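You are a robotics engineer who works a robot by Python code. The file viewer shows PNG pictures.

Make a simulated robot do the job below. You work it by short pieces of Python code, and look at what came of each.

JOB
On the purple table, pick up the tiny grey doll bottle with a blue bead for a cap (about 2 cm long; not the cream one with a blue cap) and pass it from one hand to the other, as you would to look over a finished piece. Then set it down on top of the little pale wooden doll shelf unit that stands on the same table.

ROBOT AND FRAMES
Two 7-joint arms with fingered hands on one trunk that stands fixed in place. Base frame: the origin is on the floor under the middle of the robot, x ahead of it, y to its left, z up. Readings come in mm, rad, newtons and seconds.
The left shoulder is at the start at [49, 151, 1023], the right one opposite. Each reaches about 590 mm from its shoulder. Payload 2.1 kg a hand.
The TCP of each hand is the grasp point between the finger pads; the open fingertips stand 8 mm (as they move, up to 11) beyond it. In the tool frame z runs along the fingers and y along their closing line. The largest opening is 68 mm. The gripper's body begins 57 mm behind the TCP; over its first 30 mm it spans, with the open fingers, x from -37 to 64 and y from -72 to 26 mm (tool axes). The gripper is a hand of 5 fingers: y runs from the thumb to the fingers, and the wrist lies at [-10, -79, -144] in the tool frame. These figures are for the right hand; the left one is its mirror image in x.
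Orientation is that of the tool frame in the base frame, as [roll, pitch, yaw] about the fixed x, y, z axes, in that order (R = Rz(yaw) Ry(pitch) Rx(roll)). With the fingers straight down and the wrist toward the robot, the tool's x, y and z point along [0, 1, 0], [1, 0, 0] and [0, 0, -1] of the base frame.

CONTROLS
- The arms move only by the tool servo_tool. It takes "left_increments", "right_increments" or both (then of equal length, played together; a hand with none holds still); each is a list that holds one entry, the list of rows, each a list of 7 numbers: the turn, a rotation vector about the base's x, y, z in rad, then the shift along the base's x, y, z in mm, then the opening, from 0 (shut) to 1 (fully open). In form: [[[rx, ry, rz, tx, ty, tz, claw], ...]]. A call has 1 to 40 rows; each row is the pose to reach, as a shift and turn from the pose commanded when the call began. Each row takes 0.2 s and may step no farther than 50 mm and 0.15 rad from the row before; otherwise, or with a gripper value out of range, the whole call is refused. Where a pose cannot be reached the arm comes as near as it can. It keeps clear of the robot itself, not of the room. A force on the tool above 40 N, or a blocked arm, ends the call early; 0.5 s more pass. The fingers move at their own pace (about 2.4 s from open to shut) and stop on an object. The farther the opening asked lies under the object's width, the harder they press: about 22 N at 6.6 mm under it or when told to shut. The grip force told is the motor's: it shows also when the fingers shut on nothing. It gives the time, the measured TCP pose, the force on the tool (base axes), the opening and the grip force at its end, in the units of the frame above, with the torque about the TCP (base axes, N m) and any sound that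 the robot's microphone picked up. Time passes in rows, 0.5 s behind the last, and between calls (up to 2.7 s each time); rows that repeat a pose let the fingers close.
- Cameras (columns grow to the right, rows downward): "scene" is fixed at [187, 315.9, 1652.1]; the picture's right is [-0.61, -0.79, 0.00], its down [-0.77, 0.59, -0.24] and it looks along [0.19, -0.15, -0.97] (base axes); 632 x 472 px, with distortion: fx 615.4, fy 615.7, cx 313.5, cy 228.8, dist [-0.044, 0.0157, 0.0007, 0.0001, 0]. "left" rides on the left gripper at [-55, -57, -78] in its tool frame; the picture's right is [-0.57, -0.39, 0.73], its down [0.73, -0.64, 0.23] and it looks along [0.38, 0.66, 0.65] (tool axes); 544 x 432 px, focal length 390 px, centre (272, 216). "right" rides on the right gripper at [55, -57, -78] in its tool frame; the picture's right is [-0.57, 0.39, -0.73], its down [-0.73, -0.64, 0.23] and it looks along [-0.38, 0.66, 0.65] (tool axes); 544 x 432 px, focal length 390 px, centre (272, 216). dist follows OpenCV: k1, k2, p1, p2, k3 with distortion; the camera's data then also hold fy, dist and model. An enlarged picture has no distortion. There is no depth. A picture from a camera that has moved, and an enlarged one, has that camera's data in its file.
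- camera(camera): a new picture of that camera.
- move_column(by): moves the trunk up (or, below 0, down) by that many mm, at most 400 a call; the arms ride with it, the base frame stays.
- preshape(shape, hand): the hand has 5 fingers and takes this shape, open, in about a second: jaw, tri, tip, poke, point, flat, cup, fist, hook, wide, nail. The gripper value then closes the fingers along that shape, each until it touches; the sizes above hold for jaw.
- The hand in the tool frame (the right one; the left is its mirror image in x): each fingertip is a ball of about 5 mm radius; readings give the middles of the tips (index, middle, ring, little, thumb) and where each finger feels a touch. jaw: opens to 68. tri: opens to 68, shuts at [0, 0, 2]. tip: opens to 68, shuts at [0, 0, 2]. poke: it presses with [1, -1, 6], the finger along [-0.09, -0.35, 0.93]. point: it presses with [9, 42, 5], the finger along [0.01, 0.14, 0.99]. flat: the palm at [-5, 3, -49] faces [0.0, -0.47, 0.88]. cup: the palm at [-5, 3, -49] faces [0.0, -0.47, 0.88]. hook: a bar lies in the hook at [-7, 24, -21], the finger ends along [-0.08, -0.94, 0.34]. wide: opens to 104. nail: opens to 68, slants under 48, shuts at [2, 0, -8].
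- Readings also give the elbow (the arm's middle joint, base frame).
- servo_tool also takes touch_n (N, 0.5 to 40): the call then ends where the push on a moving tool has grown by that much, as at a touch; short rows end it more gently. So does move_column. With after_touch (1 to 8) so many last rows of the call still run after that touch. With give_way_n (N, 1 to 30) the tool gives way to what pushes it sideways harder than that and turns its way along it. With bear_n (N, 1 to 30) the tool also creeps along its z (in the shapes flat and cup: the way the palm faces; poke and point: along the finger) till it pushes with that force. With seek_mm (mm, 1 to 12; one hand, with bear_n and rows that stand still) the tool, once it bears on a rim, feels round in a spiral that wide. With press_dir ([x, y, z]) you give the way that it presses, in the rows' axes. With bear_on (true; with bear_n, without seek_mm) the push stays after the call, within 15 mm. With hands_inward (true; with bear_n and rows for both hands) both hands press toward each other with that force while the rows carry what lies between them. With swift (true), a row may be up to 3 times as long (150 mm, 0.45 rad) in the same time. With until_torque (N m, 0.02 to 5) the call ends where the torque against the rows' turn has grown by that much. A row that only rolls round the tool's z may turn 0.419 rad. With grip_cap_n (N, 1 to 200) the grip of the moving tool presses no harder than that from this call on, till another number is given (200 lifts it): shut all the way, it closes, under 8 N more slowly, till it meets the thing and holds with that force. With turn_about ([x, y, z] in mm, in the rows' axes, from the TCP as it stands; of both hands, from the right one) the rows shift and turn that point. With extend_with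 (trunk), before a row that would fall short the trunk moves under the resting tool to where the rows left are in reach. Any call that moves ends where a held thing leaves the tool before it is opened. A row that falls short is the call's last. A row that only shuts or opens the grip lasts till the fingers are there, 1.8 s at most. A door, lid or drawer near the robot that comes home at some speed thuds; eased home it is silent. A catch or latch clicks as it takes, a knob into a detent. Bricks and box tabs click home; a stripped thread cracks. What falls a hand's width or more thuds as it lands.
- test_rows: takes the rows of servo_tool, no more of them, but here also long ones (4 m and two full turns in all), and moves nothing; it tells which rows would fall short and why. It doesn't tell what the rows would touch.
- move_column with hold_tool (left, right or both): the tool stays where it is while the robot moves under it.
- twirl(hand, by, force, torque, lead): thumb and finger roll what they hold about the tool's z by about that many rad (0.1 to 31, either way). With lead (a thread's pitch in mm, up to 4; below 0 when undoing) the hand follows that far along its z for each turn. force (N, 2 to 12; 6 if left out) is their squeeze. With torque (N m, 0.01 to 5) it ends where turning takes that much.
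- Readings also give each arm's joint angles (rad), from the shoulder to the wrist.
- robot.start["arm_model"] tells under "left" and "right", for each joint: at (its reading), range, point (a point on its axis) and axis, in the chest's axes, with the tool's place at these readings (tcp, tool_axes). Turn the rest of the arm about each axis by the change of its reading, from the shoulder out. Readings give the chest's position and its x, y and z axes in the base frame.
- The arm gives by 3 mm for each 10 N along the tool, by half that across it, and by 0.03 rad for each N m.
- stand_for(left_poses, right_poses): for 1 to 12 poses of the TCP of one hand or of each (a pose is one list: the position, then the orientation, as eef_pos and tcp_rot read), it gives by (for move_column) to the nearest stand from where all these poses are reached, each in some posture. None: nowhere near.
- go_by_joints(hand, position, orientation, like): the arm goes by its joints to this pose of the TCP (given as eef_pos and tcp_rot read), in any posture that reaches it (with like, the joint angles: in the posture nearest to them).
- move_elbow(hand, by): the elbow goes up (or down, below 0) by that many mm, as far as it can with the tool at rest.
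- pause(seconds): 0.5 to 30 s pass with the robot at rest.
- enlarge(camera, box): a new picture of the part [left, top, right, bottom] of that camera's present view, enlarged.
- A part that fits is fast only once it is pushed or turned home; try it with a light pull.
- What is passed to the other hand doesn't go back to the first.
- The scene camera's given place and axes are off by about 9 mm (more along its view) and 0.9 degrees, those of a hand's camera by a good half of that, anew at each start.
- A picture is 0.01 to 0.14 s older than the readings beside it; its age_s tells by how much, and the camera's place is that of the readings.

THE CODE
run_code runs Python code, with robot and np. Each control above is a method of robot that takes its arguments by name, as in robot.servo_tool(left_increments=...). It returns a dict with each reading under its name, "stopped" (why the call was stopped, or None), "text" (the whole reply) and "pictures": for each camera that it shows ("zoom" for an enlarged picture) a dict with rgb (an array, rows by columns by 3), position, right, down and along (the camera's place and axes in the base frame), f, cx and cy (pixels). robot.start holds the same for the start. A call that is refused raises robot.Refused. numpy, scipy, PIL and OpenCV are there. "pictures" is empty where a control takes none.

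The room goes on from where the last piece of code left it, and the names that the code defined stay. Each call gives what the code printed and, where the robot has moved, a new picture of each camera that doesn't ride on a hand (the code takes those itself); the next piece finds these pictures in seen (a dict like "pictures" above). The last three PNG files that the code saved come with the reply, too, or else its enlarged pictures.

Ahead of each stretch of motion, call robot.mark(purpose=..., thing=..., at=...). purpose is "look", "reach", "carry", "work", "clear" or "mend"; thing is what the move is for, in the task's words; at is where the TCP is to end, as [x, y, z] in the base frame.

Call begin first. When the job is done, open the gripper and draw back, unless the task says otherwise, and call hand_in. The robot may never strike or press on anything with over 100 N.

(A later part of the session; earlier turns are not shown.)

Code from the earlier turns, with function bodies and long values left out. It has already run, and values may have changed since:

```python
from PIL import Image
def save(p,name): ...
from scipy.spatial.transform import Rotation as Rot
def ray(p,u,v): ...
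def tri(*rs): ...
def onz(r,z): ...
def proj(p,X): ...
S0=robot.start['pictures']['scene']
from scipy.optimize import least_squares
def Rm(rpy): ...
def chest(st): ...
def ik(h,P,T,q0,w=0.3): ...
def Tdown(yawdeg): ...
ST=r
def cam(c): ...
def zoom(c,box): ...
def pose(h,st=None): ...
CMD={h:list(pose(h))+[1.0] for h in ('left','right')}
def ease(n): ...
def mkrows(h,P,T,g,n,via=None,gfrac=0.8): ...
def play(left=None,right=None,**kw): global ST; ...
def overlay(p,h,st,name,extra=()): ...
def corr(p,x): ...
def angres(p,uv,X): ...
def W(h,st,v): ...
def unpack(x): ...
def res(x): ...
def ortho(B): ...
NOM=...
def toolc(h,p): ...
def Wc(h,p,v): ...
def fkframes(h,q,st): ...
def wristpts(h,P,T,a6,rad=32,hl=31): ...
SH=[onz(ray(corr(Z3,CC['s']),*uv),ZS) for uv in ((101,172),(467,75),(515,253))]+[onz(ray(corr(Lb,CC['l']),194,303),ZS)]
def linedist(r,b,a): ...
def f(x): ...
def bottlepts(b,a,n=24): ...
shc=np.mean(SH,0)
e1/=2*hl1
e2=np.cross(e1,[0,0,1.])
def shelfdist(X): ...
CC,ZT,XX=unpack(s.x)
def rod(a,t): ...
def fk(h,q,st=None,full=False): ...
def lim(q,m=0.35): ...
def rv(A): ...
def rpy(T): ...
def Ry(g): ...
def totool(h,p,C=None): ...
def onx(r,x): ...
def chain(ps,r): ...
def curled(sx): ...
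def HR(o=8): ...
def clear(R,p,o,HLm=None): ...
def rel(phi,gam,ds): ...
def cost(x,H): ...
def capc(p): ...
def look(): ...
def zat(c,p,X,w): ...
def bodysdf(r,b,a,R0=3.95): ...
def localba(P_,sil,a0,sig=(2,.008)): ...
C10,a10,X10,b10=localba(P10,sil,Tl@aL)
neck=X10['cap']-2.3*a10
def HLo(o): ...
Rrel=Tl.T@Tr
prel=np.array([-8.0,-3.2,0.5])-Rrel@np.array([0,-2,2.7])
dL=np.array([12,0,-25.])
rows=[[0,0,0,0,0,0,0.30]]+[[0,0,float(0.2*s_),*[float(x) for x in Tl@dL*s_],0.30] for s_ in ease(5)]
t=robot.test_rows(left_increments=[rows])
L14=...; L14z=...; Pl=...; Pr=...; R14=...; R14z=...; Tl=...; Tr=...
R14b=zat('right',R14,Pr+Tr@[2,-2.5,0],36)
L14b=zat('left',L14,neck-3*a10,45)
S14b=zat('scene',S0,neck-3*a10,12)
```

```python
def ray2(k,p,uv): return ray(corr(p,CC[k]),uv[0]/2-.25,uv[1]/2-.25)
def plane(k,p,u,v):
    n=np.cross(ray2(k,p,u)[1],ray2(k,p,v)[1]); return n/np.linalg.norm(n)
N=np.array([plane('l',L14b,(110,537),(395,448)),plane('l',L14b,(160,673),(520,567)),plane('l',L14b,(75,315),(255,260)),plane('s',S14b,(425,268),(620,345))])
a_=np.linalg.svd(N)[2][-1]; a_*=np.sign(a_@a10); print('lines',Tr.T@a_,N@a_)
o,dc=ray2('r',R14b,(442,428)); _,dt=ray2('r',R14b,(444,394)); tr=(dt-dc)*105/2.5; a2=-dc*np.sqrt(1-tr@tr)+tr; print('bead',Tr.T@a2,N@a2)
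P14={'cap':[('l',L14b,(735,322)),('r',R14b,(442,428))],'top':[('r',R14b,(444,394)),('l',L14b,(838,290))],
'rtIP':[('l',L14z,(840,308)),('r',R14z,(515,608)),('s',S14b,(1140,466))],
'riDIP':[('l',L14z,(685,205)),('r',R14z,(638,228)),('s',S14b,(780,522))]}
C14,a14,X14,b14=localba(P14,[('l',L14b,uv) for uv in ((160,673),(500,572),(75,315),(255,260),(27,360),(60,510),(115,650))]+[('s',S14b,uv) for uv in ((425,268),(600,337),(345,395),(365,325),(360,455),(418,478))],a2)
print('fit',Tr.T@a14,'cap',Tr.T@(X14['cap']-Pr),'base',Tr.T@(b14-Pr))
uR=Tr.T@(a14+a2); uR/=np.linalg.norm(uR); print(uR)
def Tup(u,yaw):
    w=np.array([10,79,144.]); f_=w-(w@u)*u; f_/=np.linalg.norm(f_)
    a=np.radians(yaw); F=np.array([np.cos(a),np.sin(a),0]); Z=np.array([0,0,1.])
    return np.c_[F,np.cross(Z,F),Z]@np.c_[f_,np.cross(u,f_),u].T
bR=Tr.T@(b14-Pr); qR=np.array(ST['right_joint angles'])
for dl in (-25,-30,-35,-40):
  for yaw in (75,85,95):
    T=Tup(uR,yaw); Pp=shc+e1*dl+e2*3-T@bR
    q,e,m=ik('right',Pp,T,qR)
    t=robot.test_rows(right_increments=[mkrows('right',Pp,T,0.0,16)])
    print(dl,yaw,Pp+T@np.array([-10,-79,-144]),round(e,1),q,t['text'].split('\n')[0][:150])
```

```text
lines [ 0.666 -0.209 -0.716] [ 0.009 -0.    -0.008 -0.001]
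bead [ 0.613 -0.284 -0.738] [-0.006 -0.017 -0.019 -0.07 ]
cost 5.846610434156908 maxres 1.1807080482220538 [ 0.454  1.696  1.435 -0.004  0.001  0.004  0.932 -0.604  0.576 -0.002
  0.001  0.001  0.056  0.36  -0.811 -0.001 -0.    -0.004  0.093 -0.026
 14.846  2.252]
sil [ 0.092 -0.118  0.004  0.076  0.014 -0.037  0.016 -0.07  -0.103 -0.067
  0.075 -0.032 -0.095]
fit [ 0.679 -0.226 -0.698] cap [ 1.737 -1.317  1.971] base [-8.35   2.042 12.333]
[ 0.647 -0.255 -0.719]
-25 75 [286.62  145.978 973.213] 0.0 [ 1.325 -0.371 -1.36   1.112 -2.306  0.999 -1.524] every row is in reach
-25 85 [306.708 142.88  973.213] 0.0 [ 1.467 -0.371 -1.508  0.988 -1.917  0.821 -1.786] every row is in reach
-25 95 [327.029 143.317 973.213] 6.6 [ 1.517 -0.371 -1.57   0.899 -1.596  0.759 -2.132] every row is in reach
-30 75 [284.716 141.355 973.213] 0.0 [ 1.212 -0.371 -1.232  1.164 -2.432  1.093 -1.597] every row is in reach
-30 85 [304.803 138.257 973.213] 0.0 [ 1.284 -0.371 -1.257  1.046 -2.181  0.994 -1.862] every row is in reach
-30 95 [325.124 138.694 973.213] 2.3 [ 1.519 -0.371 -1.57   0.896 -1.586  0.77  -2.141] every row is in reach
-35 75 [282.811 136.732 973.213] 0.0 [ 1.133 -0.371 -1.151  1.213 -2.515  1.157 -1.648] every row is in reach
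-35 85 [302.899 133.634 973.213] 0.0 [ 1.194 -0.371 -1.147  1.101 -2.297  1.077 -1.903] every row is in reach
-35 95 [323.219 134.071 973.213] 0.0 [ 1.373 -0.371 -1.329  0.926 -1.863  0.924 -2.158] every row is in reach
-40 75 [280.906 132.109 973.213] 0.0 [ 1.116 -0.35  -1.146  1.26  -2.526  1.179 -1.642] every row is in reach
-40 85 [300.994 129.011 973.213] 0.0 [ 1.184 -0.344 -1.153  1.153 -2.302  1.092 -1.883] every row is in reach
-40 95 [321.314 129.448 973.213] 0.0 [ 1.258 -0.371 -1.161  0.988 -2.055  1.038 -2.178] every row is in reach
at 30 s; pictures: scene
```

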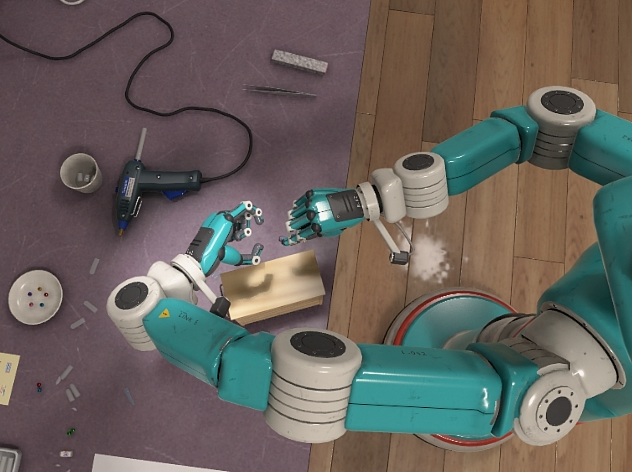

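```python
uR=np.array([0.665,-0.23,-0.71]); uR/=np.linalg.norm(uR)
spot=shc+e1*-31+e2*1; spot[2]=841.3
Tp=Tup(uR,80); Pp=spot-Tp@bR; print(spot,Pp,Tp)
print({k:round(float((((A[:,:3]+[0,-1,0.5]-bR)@uR)-A[:,3]).min()),1) for k,A in HR(7).items()})
qL=np.array(ST['left_joint angles']); allR=np.vstack(list(HR(7).values())); allL=np.vstack(list(HLo(15).values()))
def costL(q):
    P,T=fk('left',q); c=P+T@NOM['left'][0]; B=T@NOM['left'][1]; d=B.T@(spot+[0,0,10]-c); u=272+390*d[0]/d[2]; v=216+390*d[1]/d[2]
    el=np.degrees(np.arcsin((c[2]-spot[2])/np.linalg.norm(c-spot)))
    return np.r_[(P-Pl)*.02,3*rv(T@Tl.T),.5*(q-qL),30*lim(q,.3),.05*max(0,350-u),.05*max(0,u-470),.05*max(0,v-340),.4*max(0,el-33),.2*max(0,335-P[1]),.3*max(0,45-(shelfdist(allL[:,:3]@T.T+P)-allL[:,3]).min())]
so=least_squares(costL,qL); PLp,TLp=fk('left',so.x); c=PLp+TLp@NOM['left'][0]; d=(TLp@NOM['left'][1]).T@(spot-c)
print(so.x,PLp,rv(TLp@Tl.T),'cam',c,272+390*d[0]/d[2],216+390*d[1]/d[2],'wrist',PLp+TLp@[10,-79,-144])
offR=CMD['right'][0]-Pr; print(offR)
rl=mkrows('left',PLp,TLp,0.30,13,via=CMD['left'][0]+[0,70,0]); rr=mkrows('right',Pp+[0,0,9]+offR*.5,Tp,0.0,13,via=Pp+[0,0,60])
for e,e2_ in zip(rl,rr):
    P1=CMD['left'][0]+e[3:6]; T1=Rot.from_rotvec(e[:3]).as_matrix()@CMD['left'][1]
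    P2=CMD['right'][0]+e2_[3:6]; T2=Rot.from_rotvec(e2_[:3]).as_matrix()@CMD['right'][1]
    print(clear(T1.T@T2,T1.T@(P2-P1),7,HLo(15))[0],(shelfdist(allL[:,:3]@T1.T+P1)-allL[:,3]).min().round(),(shelfdist(allR[:,:3]@T2.T+P2)-allR[:,3]).min().round())
print(robot.test_rows(left_increments=[rl],right_increments=[rr])['text'])
```

```text
[310.236 254.446 841.3  ] [312.261 252.626 856.085] [[-0.065  0.93  -0.362]
 [ 0.744  0.287  0.604]
 [ 0.665 -0.23  -0.71 ]]
{'mid': 12.6, 'ring': 9.6, 'lit': 8.6, 'palm': 29.1, 'idx': 5.9, 'th': 8.8, 'cam': 85.2}
[-0.853  1.912  0.008  0.954  0.611  1.681  1.533] [301.136 334.346 906.624] [-0.044 -0.289  0.214] cam [219.615 394.305 952.637] 433.6407415040453 321.4902073880694 wrist [247.057 485.1   944.381]
[ 3.539  3.001 -0.495]
(22.0, 'Ridx-Lth') 101.0 95.0
(28.6, 'Ridx-Lth') 100.0 90.0
(35.3, 'Ridx-Lidx') 98.0 85.0
(41.5, 'Ridx-Lidx') 96.0 79.0
(47.7, 'Ridx-Lidx') 93.0 72.0
(53.5, 'Ridx-Lidx') 89.0 64.0
(58.8, 'Ridx-Lidx') 84.0 57.0
(64.2, 'Ridx-Lidx') 79.0 49.0
(69.5, 'Ridx-Lidx') 73.0 41.0
(74.6, 'Ridx-Lidx') 69.0 34.0
(79.1, 'Ridx-Lidx') 65.0 26.0
(82.5, 'Ridx-Lidx') 62.0 20.0
(84.8, 'Ridx-Lidx') 60.0 15.0
every row is in reach
left fingertips at the last pose, as now bent (base frame): [[311.0, 333.0, 921.0], [303.0, 363.0, 922.0], [308.0, 372.0, 918.0], [313.0, 380.0, 917.0], [289.0, 347.0, 904.0]]
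right fingertips at the last pose, as now bent (base frame): [[313.0, 257.0, 864.0], [322.0, 227.0, 887.0], [324.0, 216.0, 885.0], [325.0, 208.0, 882.0], [303.0, 253.0, 866.0]]
at 30 s; pictures: scene
```

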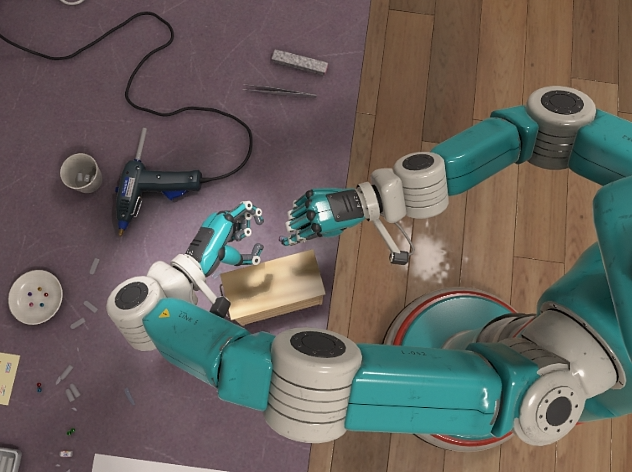

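```python
PLq=np.array([280,362,925.]); TLq=rod([0,0,1],0.12)@TLp
print(ik('left',PLq,TLq,so.x)); c=PLq+TLq@NOM['left'][0]; d=(TLq@NOM['left'][1]).T@(spot-c); print(c,272+390*d[0]/d[2],216+390*d[1]/d[2])
rl=mkrows('left',PLq,TLq,0.30,13,via=CMD['left'][0]+[-20,65,0]); rr=mkrows('right',Pp+[0,0,9]+offR*.7,Tp,0.0,13,via=Pp+[0,0,60])
t=robot.test_rows(left_increments=[rl],right_increments=[rr]); print(t['text'])
if 'every row is in reach' in t['text']:
    robot.mark(purpose='carry',thing='tiny grey doll bottle, onto the top of the doll shelf unit',at=[float(x) for x in Pp])
    r=play(left=rl,right=rr); print(r['text'])
    L15,R15,Pl,Tl,Pr,Tr=look(); ST15=ST
    L15z=zat('left',L15,spot+[0,0,15],50); R15z=zat('right',R15,Pr+Tr@[2,-2.5,0],36); S15z=zat('scene',S0,spot+[0,0,15],30)
    overlay(L15z,[],ST,'a.png'); overlay(R15z,[],ST,'b.png'); overlay(S15z,[],ST,'c.png')
```

```text
(array([-0.484,  1.9  , -0.428,  0.996,  0.698,  1.701,  1.53 ]), np.float64(0.001759789252622793), np.float64(0.30612641392246354))
[191.887 411.769 971.014] 451.96891081679905 315.3849346848723
every row is in reach
left fingertips at the last pose, as now bent (base frame): [[290.0, 362.0, 940.0], [279.0, 390.0, 941.0], [282.0, 400.0, 936.0], [287.0, 409.0, 935.0], [266.0, 373.0, 923.0]]
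right fingertips at the last pose, as now bent (base frame): [[314.0, 257.0, 864.0], [323.0, 228.0, 887.0], [325.0, 216.0, 885.0], [326.0, 208.0, 882.0], [304.0, 254.0, 865.0]]
time_s: 33.5
left_eef_pos: [280.2, 362.4, 927.3]
left_tcp_rot: [2.391, 0.59, 0.698]
left_wrist_force: [-0.1, 0.2, 0.2]
left_torque: [0.0, 0.0, -0.01]
left_grip_width: 20.7
left_grip_force: 0.1
left_shape: nail
left_fingertips: [[-1.0, 14.3, -6.9], [5.5, -1.6, -30.9], [15.9, -4.5, -36.1], [23.8, -5.4, -40.4], [-1.2, -15.3, -8.4]]
left_joint angles: [-0.227, 1.831, -0.499, 1.054, 0.534, 1.625, 1.595]
left_elbow: [84.0, 364.2, 1056.0]
right_eef_pos: [312.5, 255.1, 866.8]
right_tcp_rot: [-2.828, -0.725, 1.656]
right_wrist_force: [-0.5, 0.7, -0.1]
right_torque: [-0.04, 0.0, 0.02]
right_grip_width: 0.2
right_grip_force: 3.6
right_shape: tip
right_fingertips: [[1.4, 3.2, 2.8], [-5.7, -2.8, -34.6], [-15.6, -3.8, -40.7], [-23.4, -3.8, -44.1], [-0.6, -7.3, 2.8]]
right_touch: [[1.4, 0.6, 1.8], -, -, -, [1.3, -5.0, 3.1]]
right_joint angles: [1.491, -0.29, -1.524, 1.208, -2.091, 0.857, -1.501]
right_elbow: [247.5, -63.2, 982.8]
left joints allow a turn about the tool's z of: [0.0, -1.745]
right joints allow a turn about the tool's z of: [0.349, -0.524]
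trunk travel left (down, up): [-264.0, 640.0]
chest position: [33.0, 3.5, 1024.9]
chest axes: [[0.9914, -0.0004, -0.1311], [0.0, 1.0, -0.0033], [0.1311, 0.0033, 0.9914]]
at 34 s; pictures: scene, a.png, b.png, c.png
```

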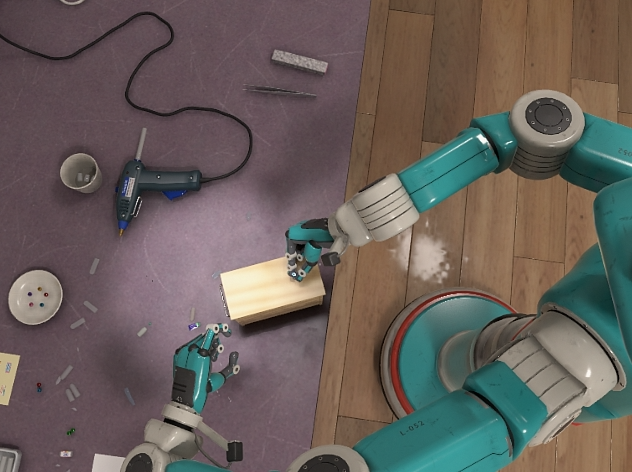

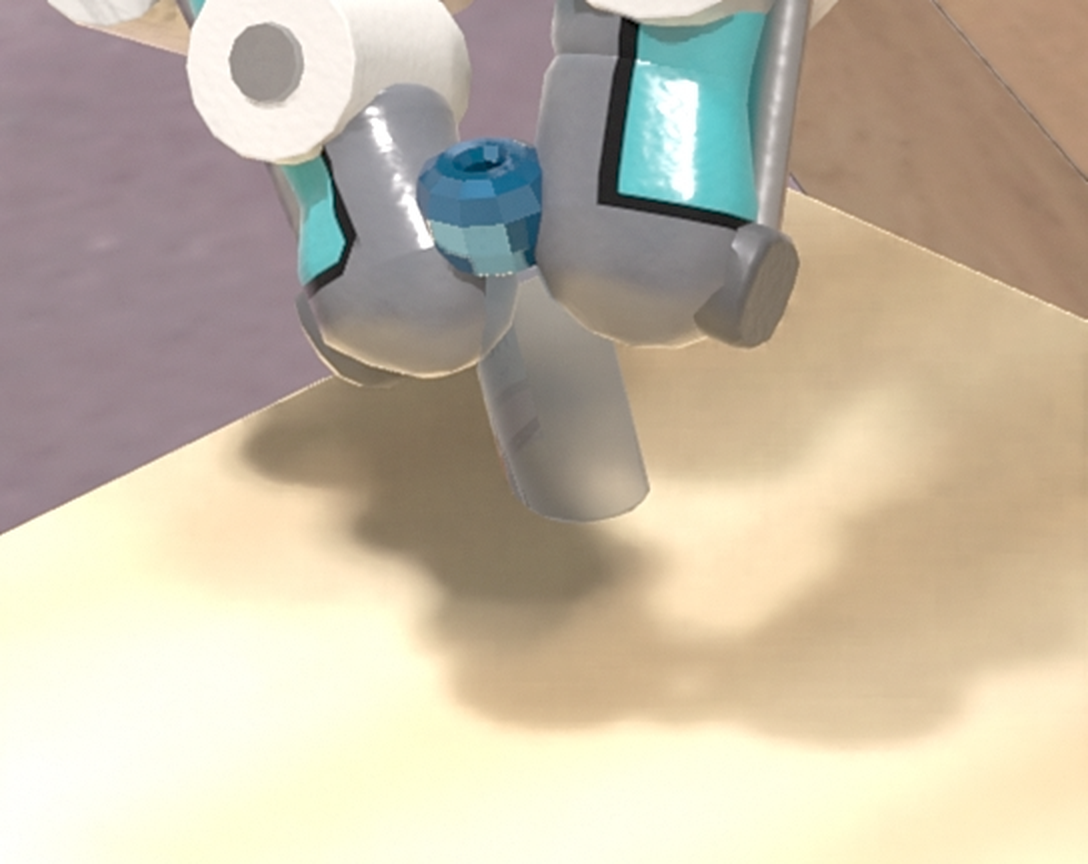

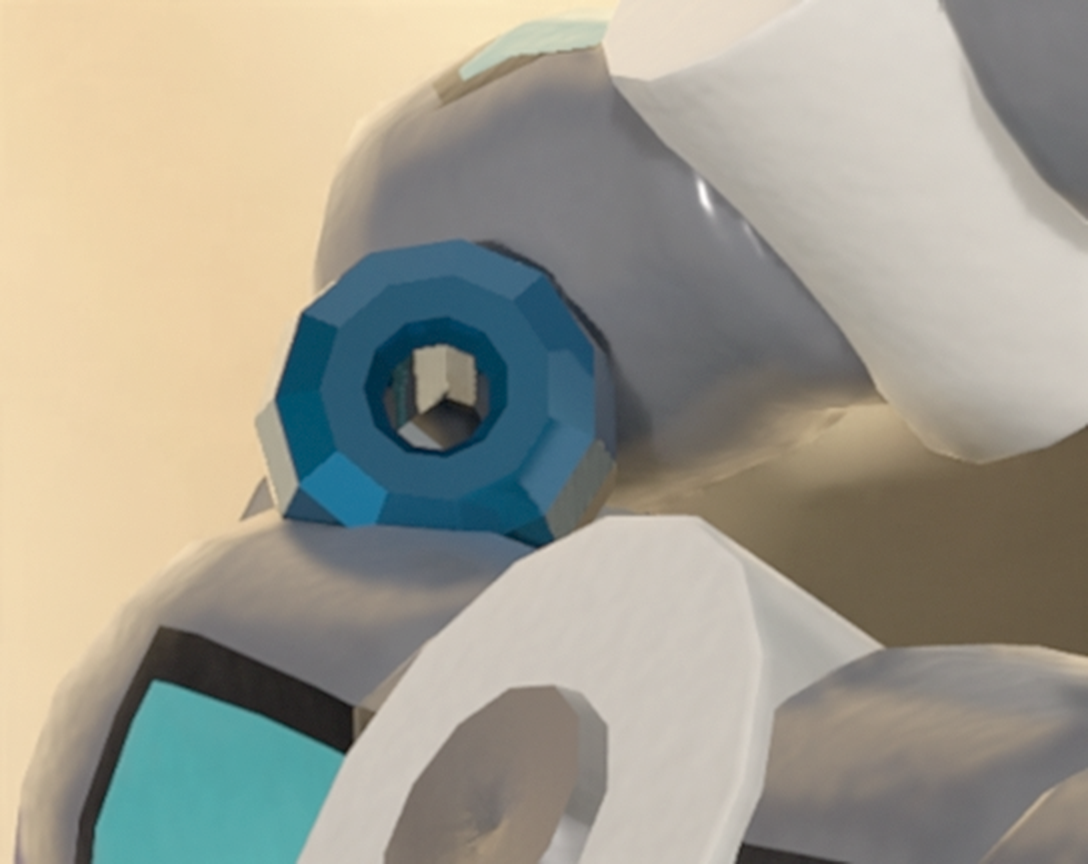

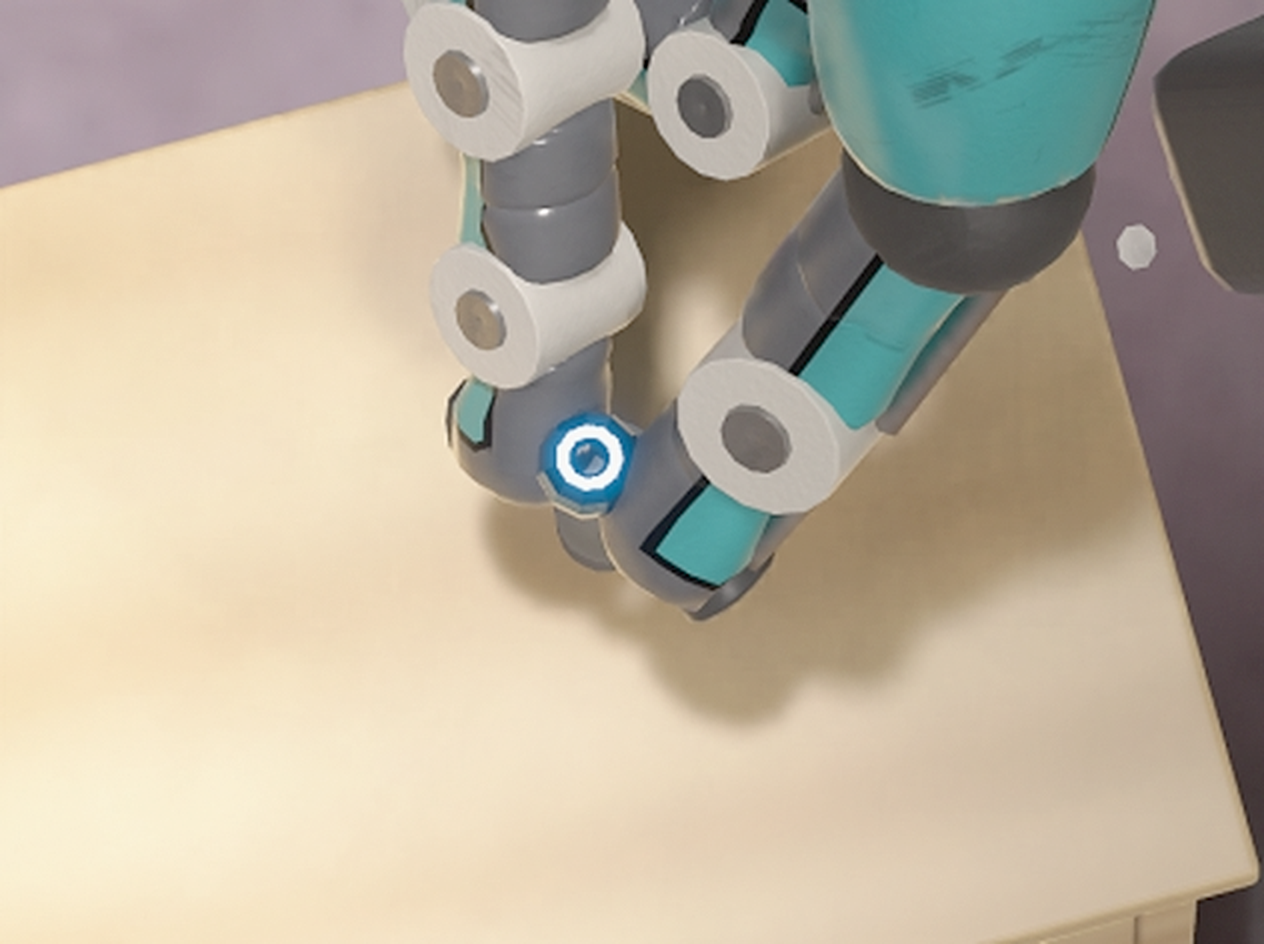

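```python
for u,v in (((478,365),(520,497)),((614,345),(649,485)),((485,158),(586,490))):
    n=plane('l',L15z,u,v); print(np.degrees(np.arcsin(n[2])),n)
top,e=tri(ray2('l',L15z,(485,158)),ray2('s',S15z,(589,457))); print('top',top,e, 'from hand',Pr+Tr@(bR+17.2*uR))
L15w=zat('left',L15,spot,100); overlay(corr(L15w,CC['l']),[],ST,'a.png',extra=SH+[top-[0,0,k] for k in (0,17.2,top[2]-841.3)])
# shelf height from the front edge, seen by the left and scene cameras
n=plane('s',S15z,(0,187),(405,82)); o=corr(S15z,CC['s'])['position']
for uv in ((0,535),(330,378)):
    oo,d=ray2('l',L15z,uv); print(oo+d*((o-oo)@n)/(d@n))
n=plane('s',S15z,(1083,235),(1258,875))
for uv in ((795,190),(1087,320)):
    oo,d=ray2('l',L15z,uv); print(oo+d*((o-oo)@n)/(d@n))
```

```text
-1.554507597925736 [ 0.765  0.643 -0.027]
1.0840278189088375 [0.802 0.597 0.019]
-1.13261207515239 [ 0.778  0.628 -0.02 ]
top [309.126 256.379 872.425] [0.99, 0.99] from hand [308.913 255.871 870.817]
[343.889 258.021 844.762]
[335.887 238.483 844.526]
[320.556 216.019 846.052]
[301.018 224.018 846.151]
at 34 s; pictures: a.png
```

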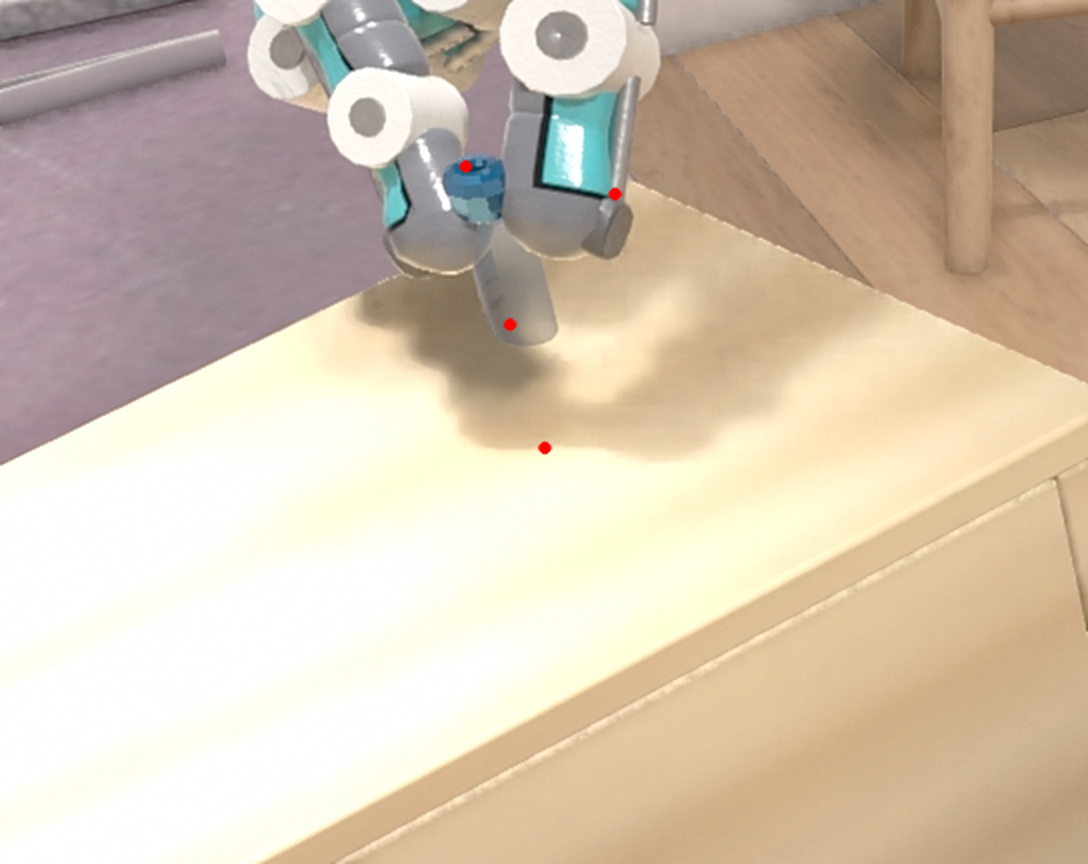

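```python
zs=[-2.5,-4.8,-6.5,-7.6,-8.3]+[-8.8-0.5*k for k in range(9)]
rows=[[0,0,0,0,0,z,0.0] for z in zs]
print(robot.test_rows(right_increments=[rows])['text'].split('\n')[0])
r=play(right=rows,touch_n=1.0); print(r['text'])
L16,R16,Pl,Tl,Pr,Tr=look(); ST16=ST
L16z=zat('left',L16,spot+[0,0,15],50); R16z=zat('right',R16,Pr+Tr@[2,-2.5,0],36); S16z=zat('scene',S0,spot+[0,0,15],30)
overlay(L16z,[],ST,'a.png'); overlay(R16z,[],ST,'b.png'); overlay(S16z,[],ST,'c.png')
```

```text
every row is in reach
time_s: 35.9
left_eef_pos: [280.3, 362.4, 927.2]
left_tcp_rot: [2.391, 0.592, 0.696]
left_wrist_force: [0.6, 0.3, -0.7]
left_torque: [-0.01, -0.01, 0.0]
left_grip_width: 20.7
left_grip_force: 0.1
left_shape: nail
left_fingertips: [[-1.0, 14.3, -6.9], [5.5, -1.6, -30.9], [15.9, -4.5, -36.1], [23.8, -5.4, -40.4], [-1.2, -15.3, -8.4]]
left_joint angles: [-0.229, 1.829, -0.497, 1.054, 0.534, 1.627, 1.597]
left_elbow: [84.0, 364.2, 1056.0]
right_eef_pos: [313.5, 254.7, 856.6]
right_tcp_rot: [-2.828, -0.725, 1.656]
right_wrist_force: [-0.5, 0.9, 1.8]
right_torque: [0.03, 0.01, 0.0]
right_grip_width: 0.2
right_grip_force: 3.2
right_shape: tip
right_fingertips: [[1.4, 3.2, 2.8], [-5.7, -2.8, -34.6], [-15.6, -3.8, -40.7], [-23.4, -3.8, -44.1], [-0.6, -7.3, 2.8]]
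right_touch: [[1.4, 0.4, 2.7], -, -, -, [1.5, -5.4, 3.4]]
right_joint angles: [1.468, -0.29, -1.541, 1.196, -2.107, 0.834, -1.504]
right_elbow: [245.5, -62.8, 978.3]
right joints allow a turn about the tool's z of: [0.349, -0.524]
trunk travel left (down, up): [-264.0, 639.0]
chest position: [33.0, 3.5, 1024.9]
chest axes: [[0.9914, -0.0004, -0.1311], [0.0, 1.0, -0.0033], [0.1311, 0.0033, 0.9914]]
stopped in row 9 (right hand): the force on the tool changed by as much as was asked; the commanded pose now lies on the row's line, as far along as the tool got
at 36 s; pictures: scene, a.png, b.png, c.png
```

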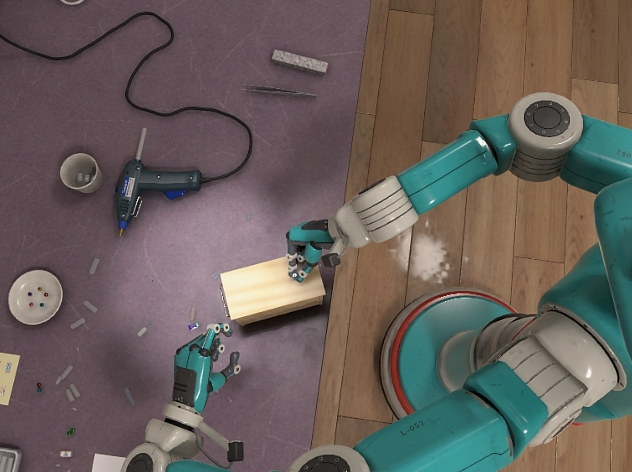

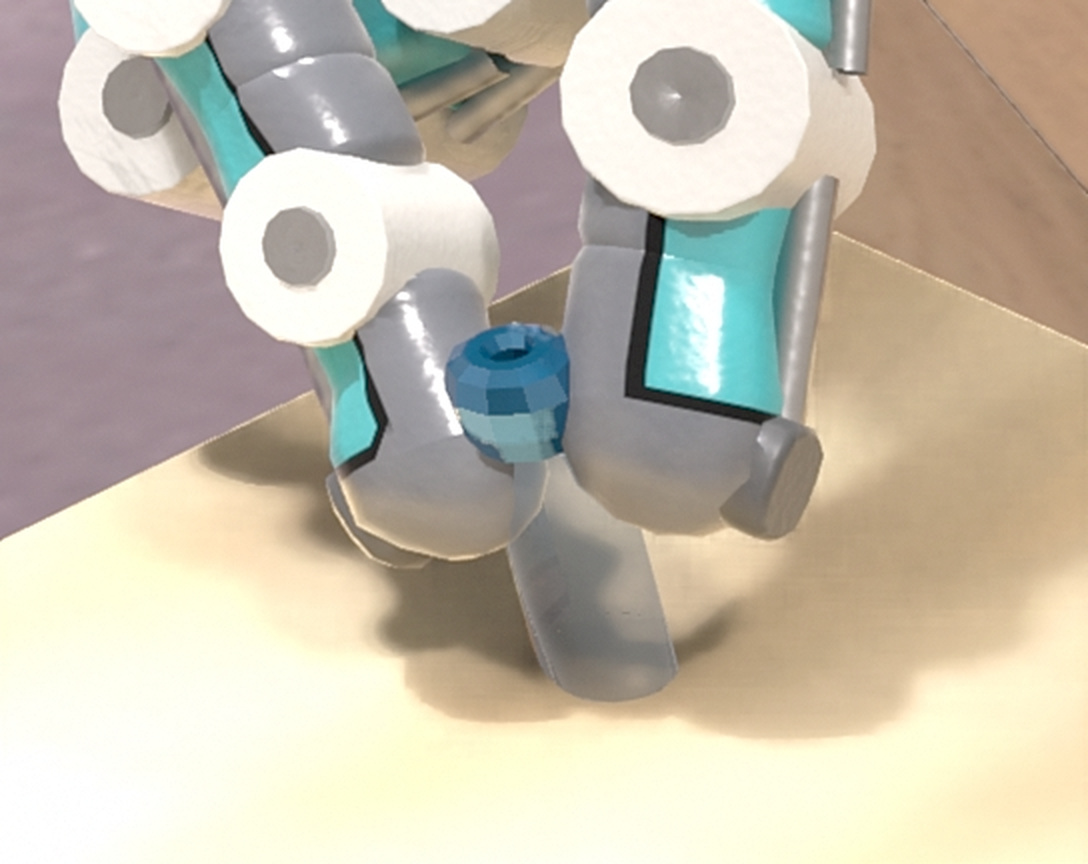

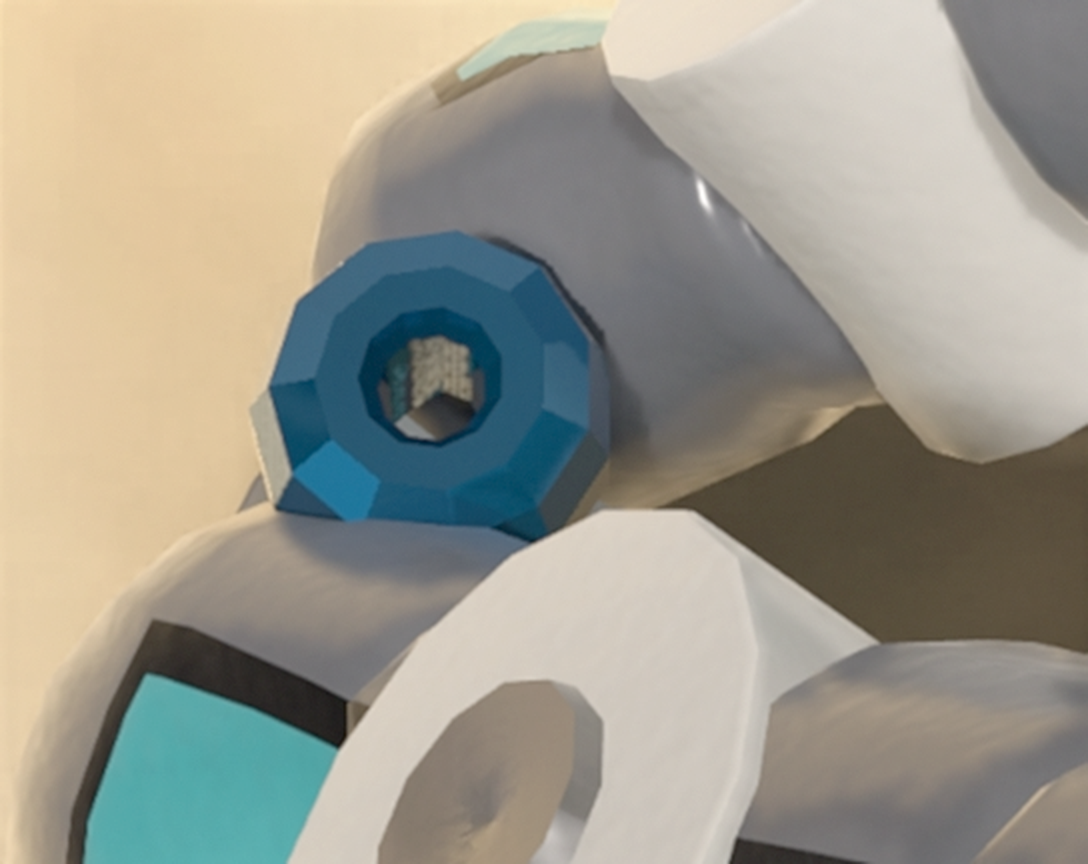

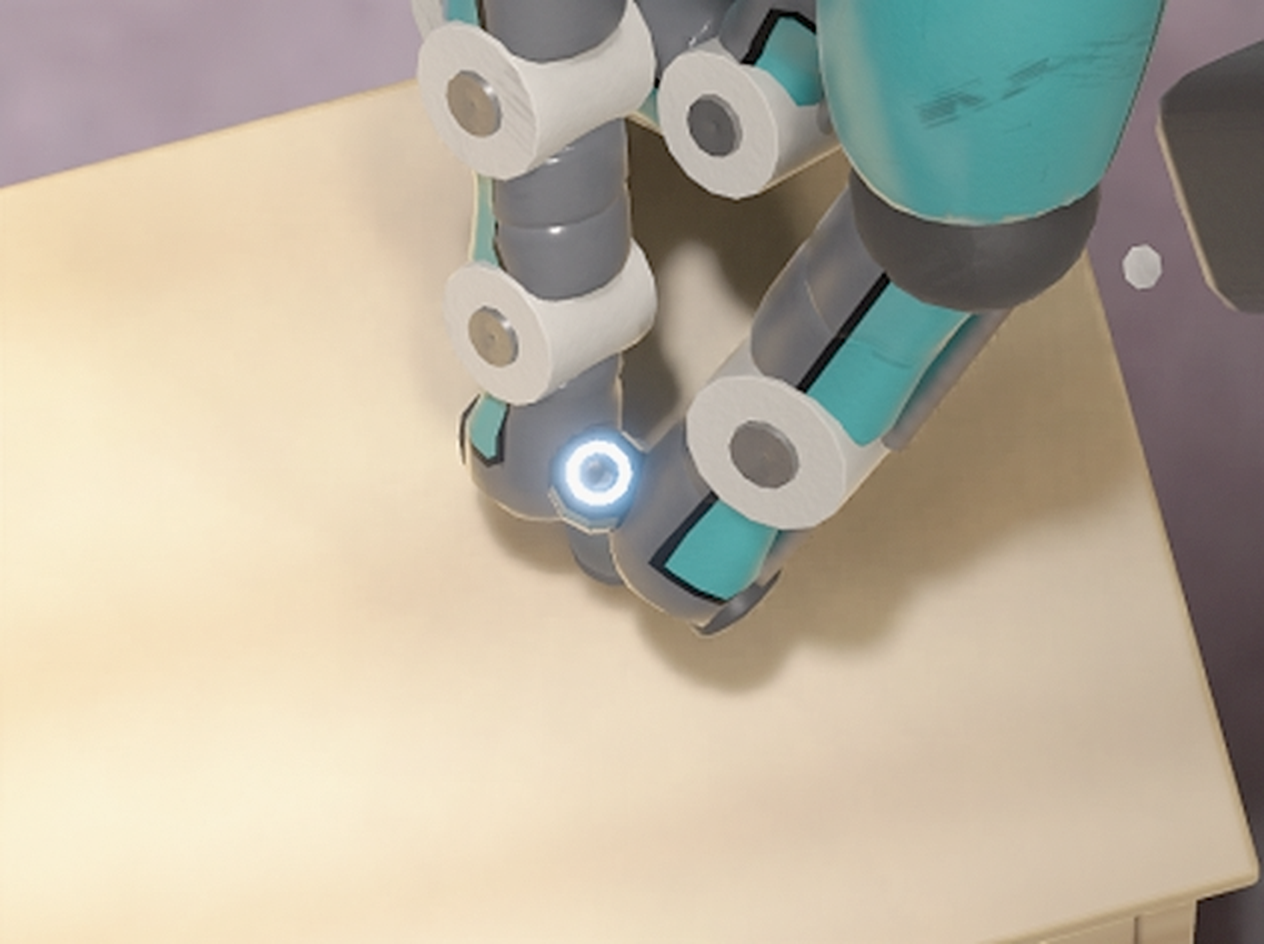

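```python
robot.mark(purpose='clear',thing='tiny grey doll bottle on the doll shelf unit',at=[330,160,950])
r=play(right=[[0,0,0,0,0,0,0.25]]); print(r['right_wrist_force'],r['right_grip_width'],r.get('right_touch'),r['stopped'])
L17,R17,Pl,Tl,Pr,Tr=look()
L17z=zat('left',L17,spot+[0,0,15],50); R17z=zat('right',R17,Pr+Tr@[2,-2.5,0],80)
overlay(L17z,[],ST,'a.png'); overlay(R17z,[],ST,'b.png')
```

```text
[0.5, -0.5, -0.7] 16.3 None None
at 37 s; pictures: scene, a.png, b.png
```

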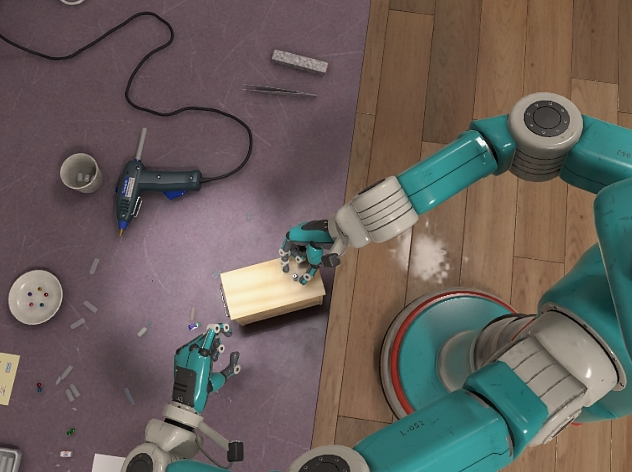

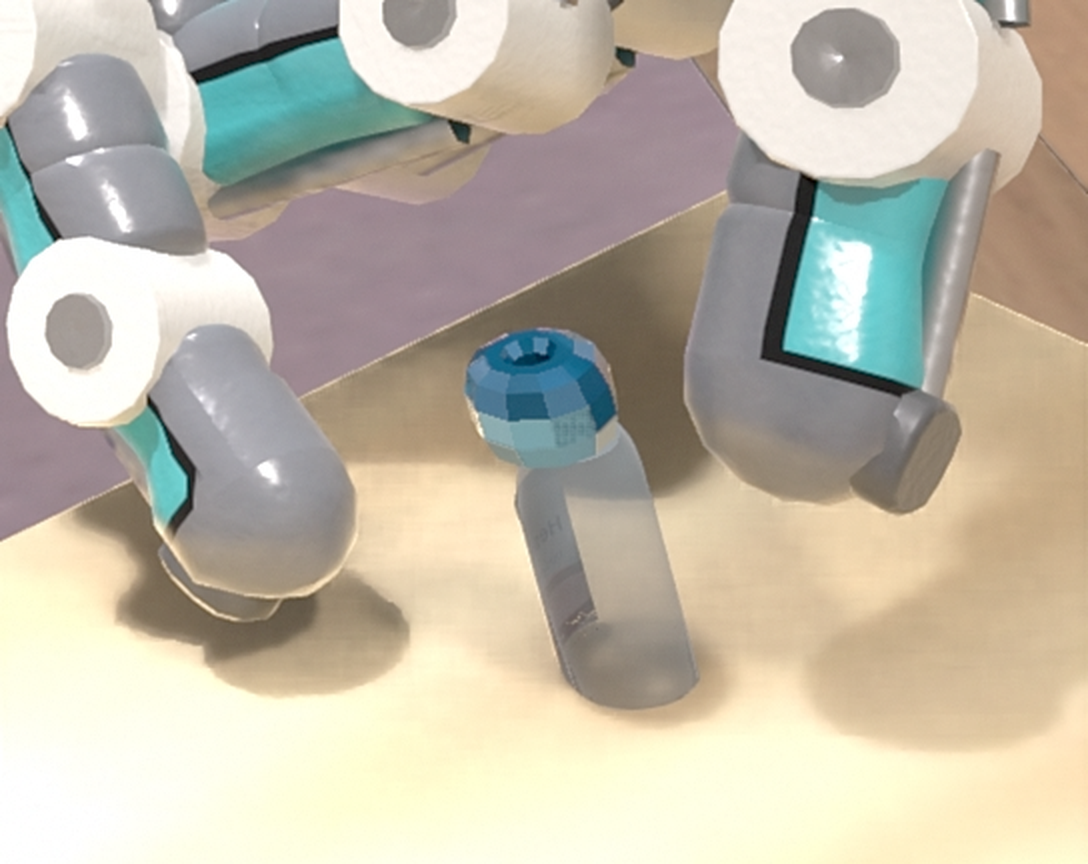

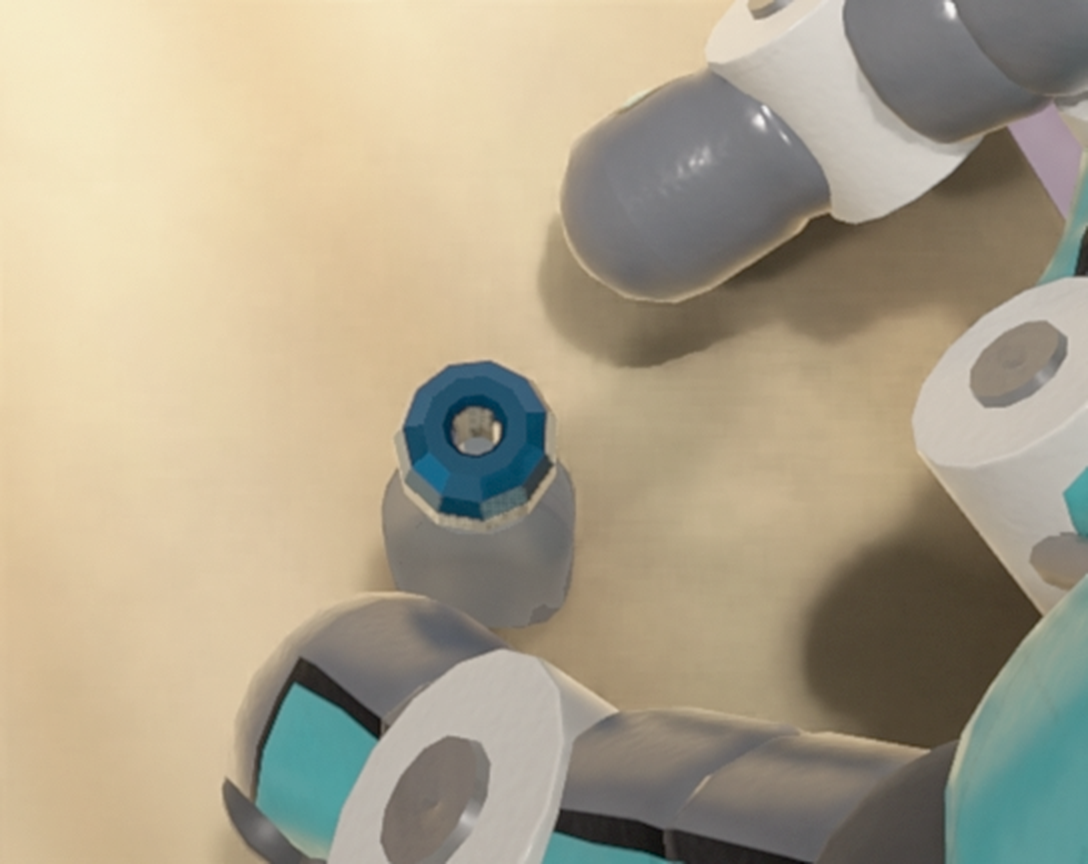

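```python
P0=CMD['right'][0]
rows=mkrows('right',[330,160,950],CMD['right'][1],1.0,9,via=P0-60*Tr[:,2])
for k,e in enumerate(rows): e[6]=float(np.clip(0.25+0.75*(k-1)/7,0.25,1))
t=robot.test_rows(right_increments=[rows]); print(t['text'].split('\n')[0])
if 'every row is in reach' in t['text']:
    r=play(right=rows); print(r['text'])
    L18=cam('left'); save(zat('left',L18,spot+[0,0,10],110),'a.png'); save(zoom('scene',[200,230,350,350]),'b.png')
```

```text
every row is in reach
time_s: 39.7
left_eef_pos: [280.1, 362.2, 927.4]
left_tcp_rot: [2.391, 0.592, 0.696]
left_wrist_force: [0.2, 0.5, 0.6]
left_torque: [0.0, 0.02, -0.03]
left_grip_width: 20.7
left_grip_force: 0.2
left_shape: nail
left_fingertips: [[-1.0, 14.3, -6.9], [5.5, -1.6, -30.9], [15.9, -4.5, -36.1], [23.8, -5.4, -40.4], [-1.2, -15.3, -8.4]]
left_joint angles: [-0.232, 1.826, -0.49, 1.049, 0.531, 1.628, 1.599]
left_elbow: [85.9, 365.6, 1055.6]
right_eef_pos: [329.7, 158.7, 950.7]
right_tcp_rot: [-2.826, -0.726, 1.653]
right_wrist_force: [0.1, 0.2, -0.9]
right_torque: [-0.01, 0.01, 0.02]
right_grip_width: 63.7
right_grip_force: 0.1
right_shape: tip
right_fingertips: [[0.1, 36.7, 2.5], [-5.9, -2.8, -31.4], [-15.7, -4.5, -36.3], [-24.5, -5.9, -40.9], [-0.2, -39.1, 0.5]]
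right_joint angles: [1.744, 0.154, -1.438, 1.667, -1.808, 0.967, -1.506]
right_elbow: [268.9, -159.0, 1032.0]
right joints allow a turn about the tool's z of: [1.396, -0.873]
trunk travel left (down, up): [-264.0, 639.0]
chest position: [32.8, 2.7, 1025.8]
chest axes: [[0.9914, -0.0003, -0.131], [0.0, 1.0, -0.0026], [0.131, 0.0025, 0.9914]]
at 40 s; pictures: scene, a.png, b.png
```

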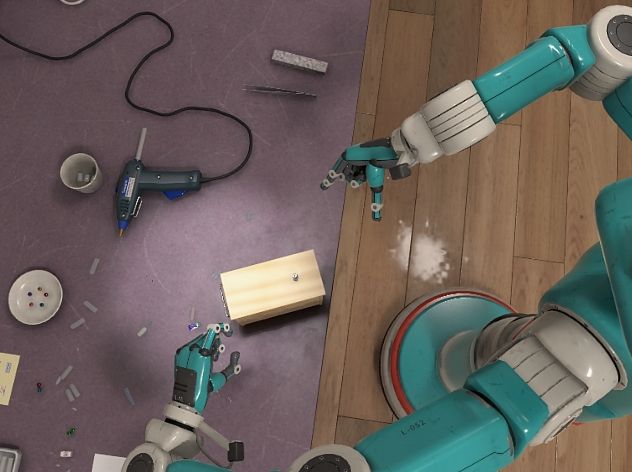

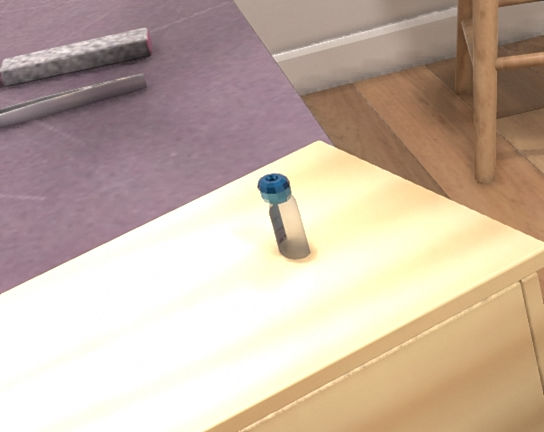

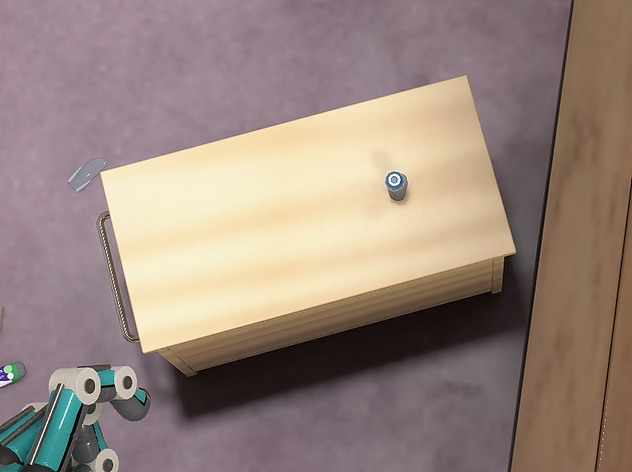

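```python
save(cam('right'),'a.png'); save(zat('left',L18,spot+[0,0,10],110),'b.png')
Sf=cam('scene'); Image.fromarray(np.hstack([np.asarray(S0['rgb'])[:,:380],np.asarray(Sf['rgb'])[:,:380]]).astype(np.uint8)).save('c.png')
```

```text
at 40 s; pictures: a.png, b.png, c.png
```

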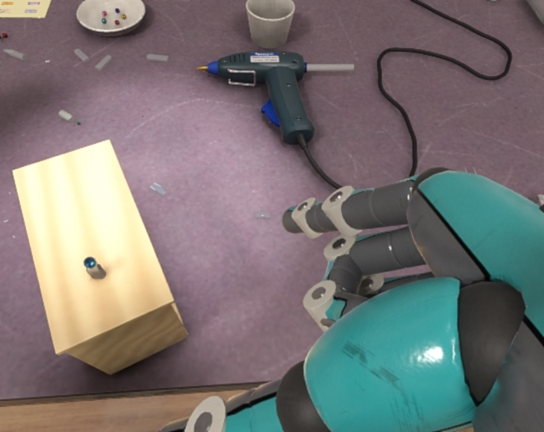

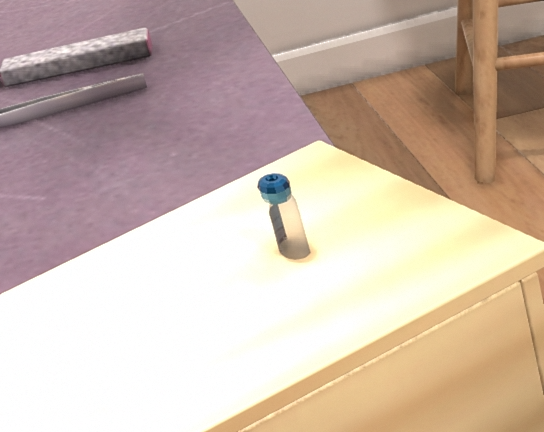

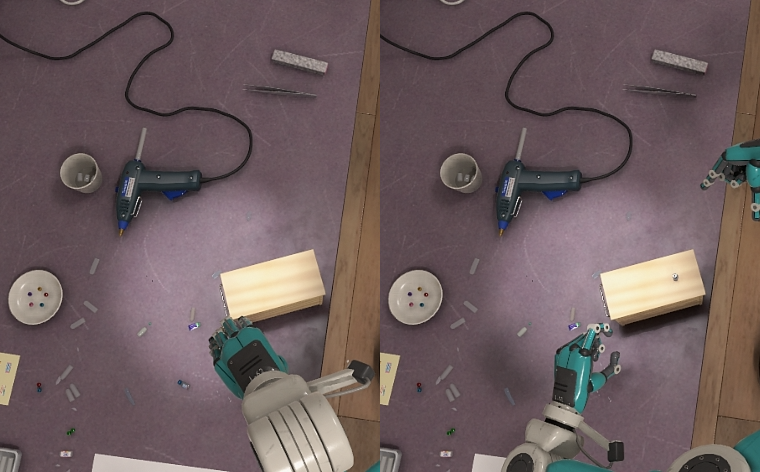

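Request:
hand_in()

```text
Handed in.
```

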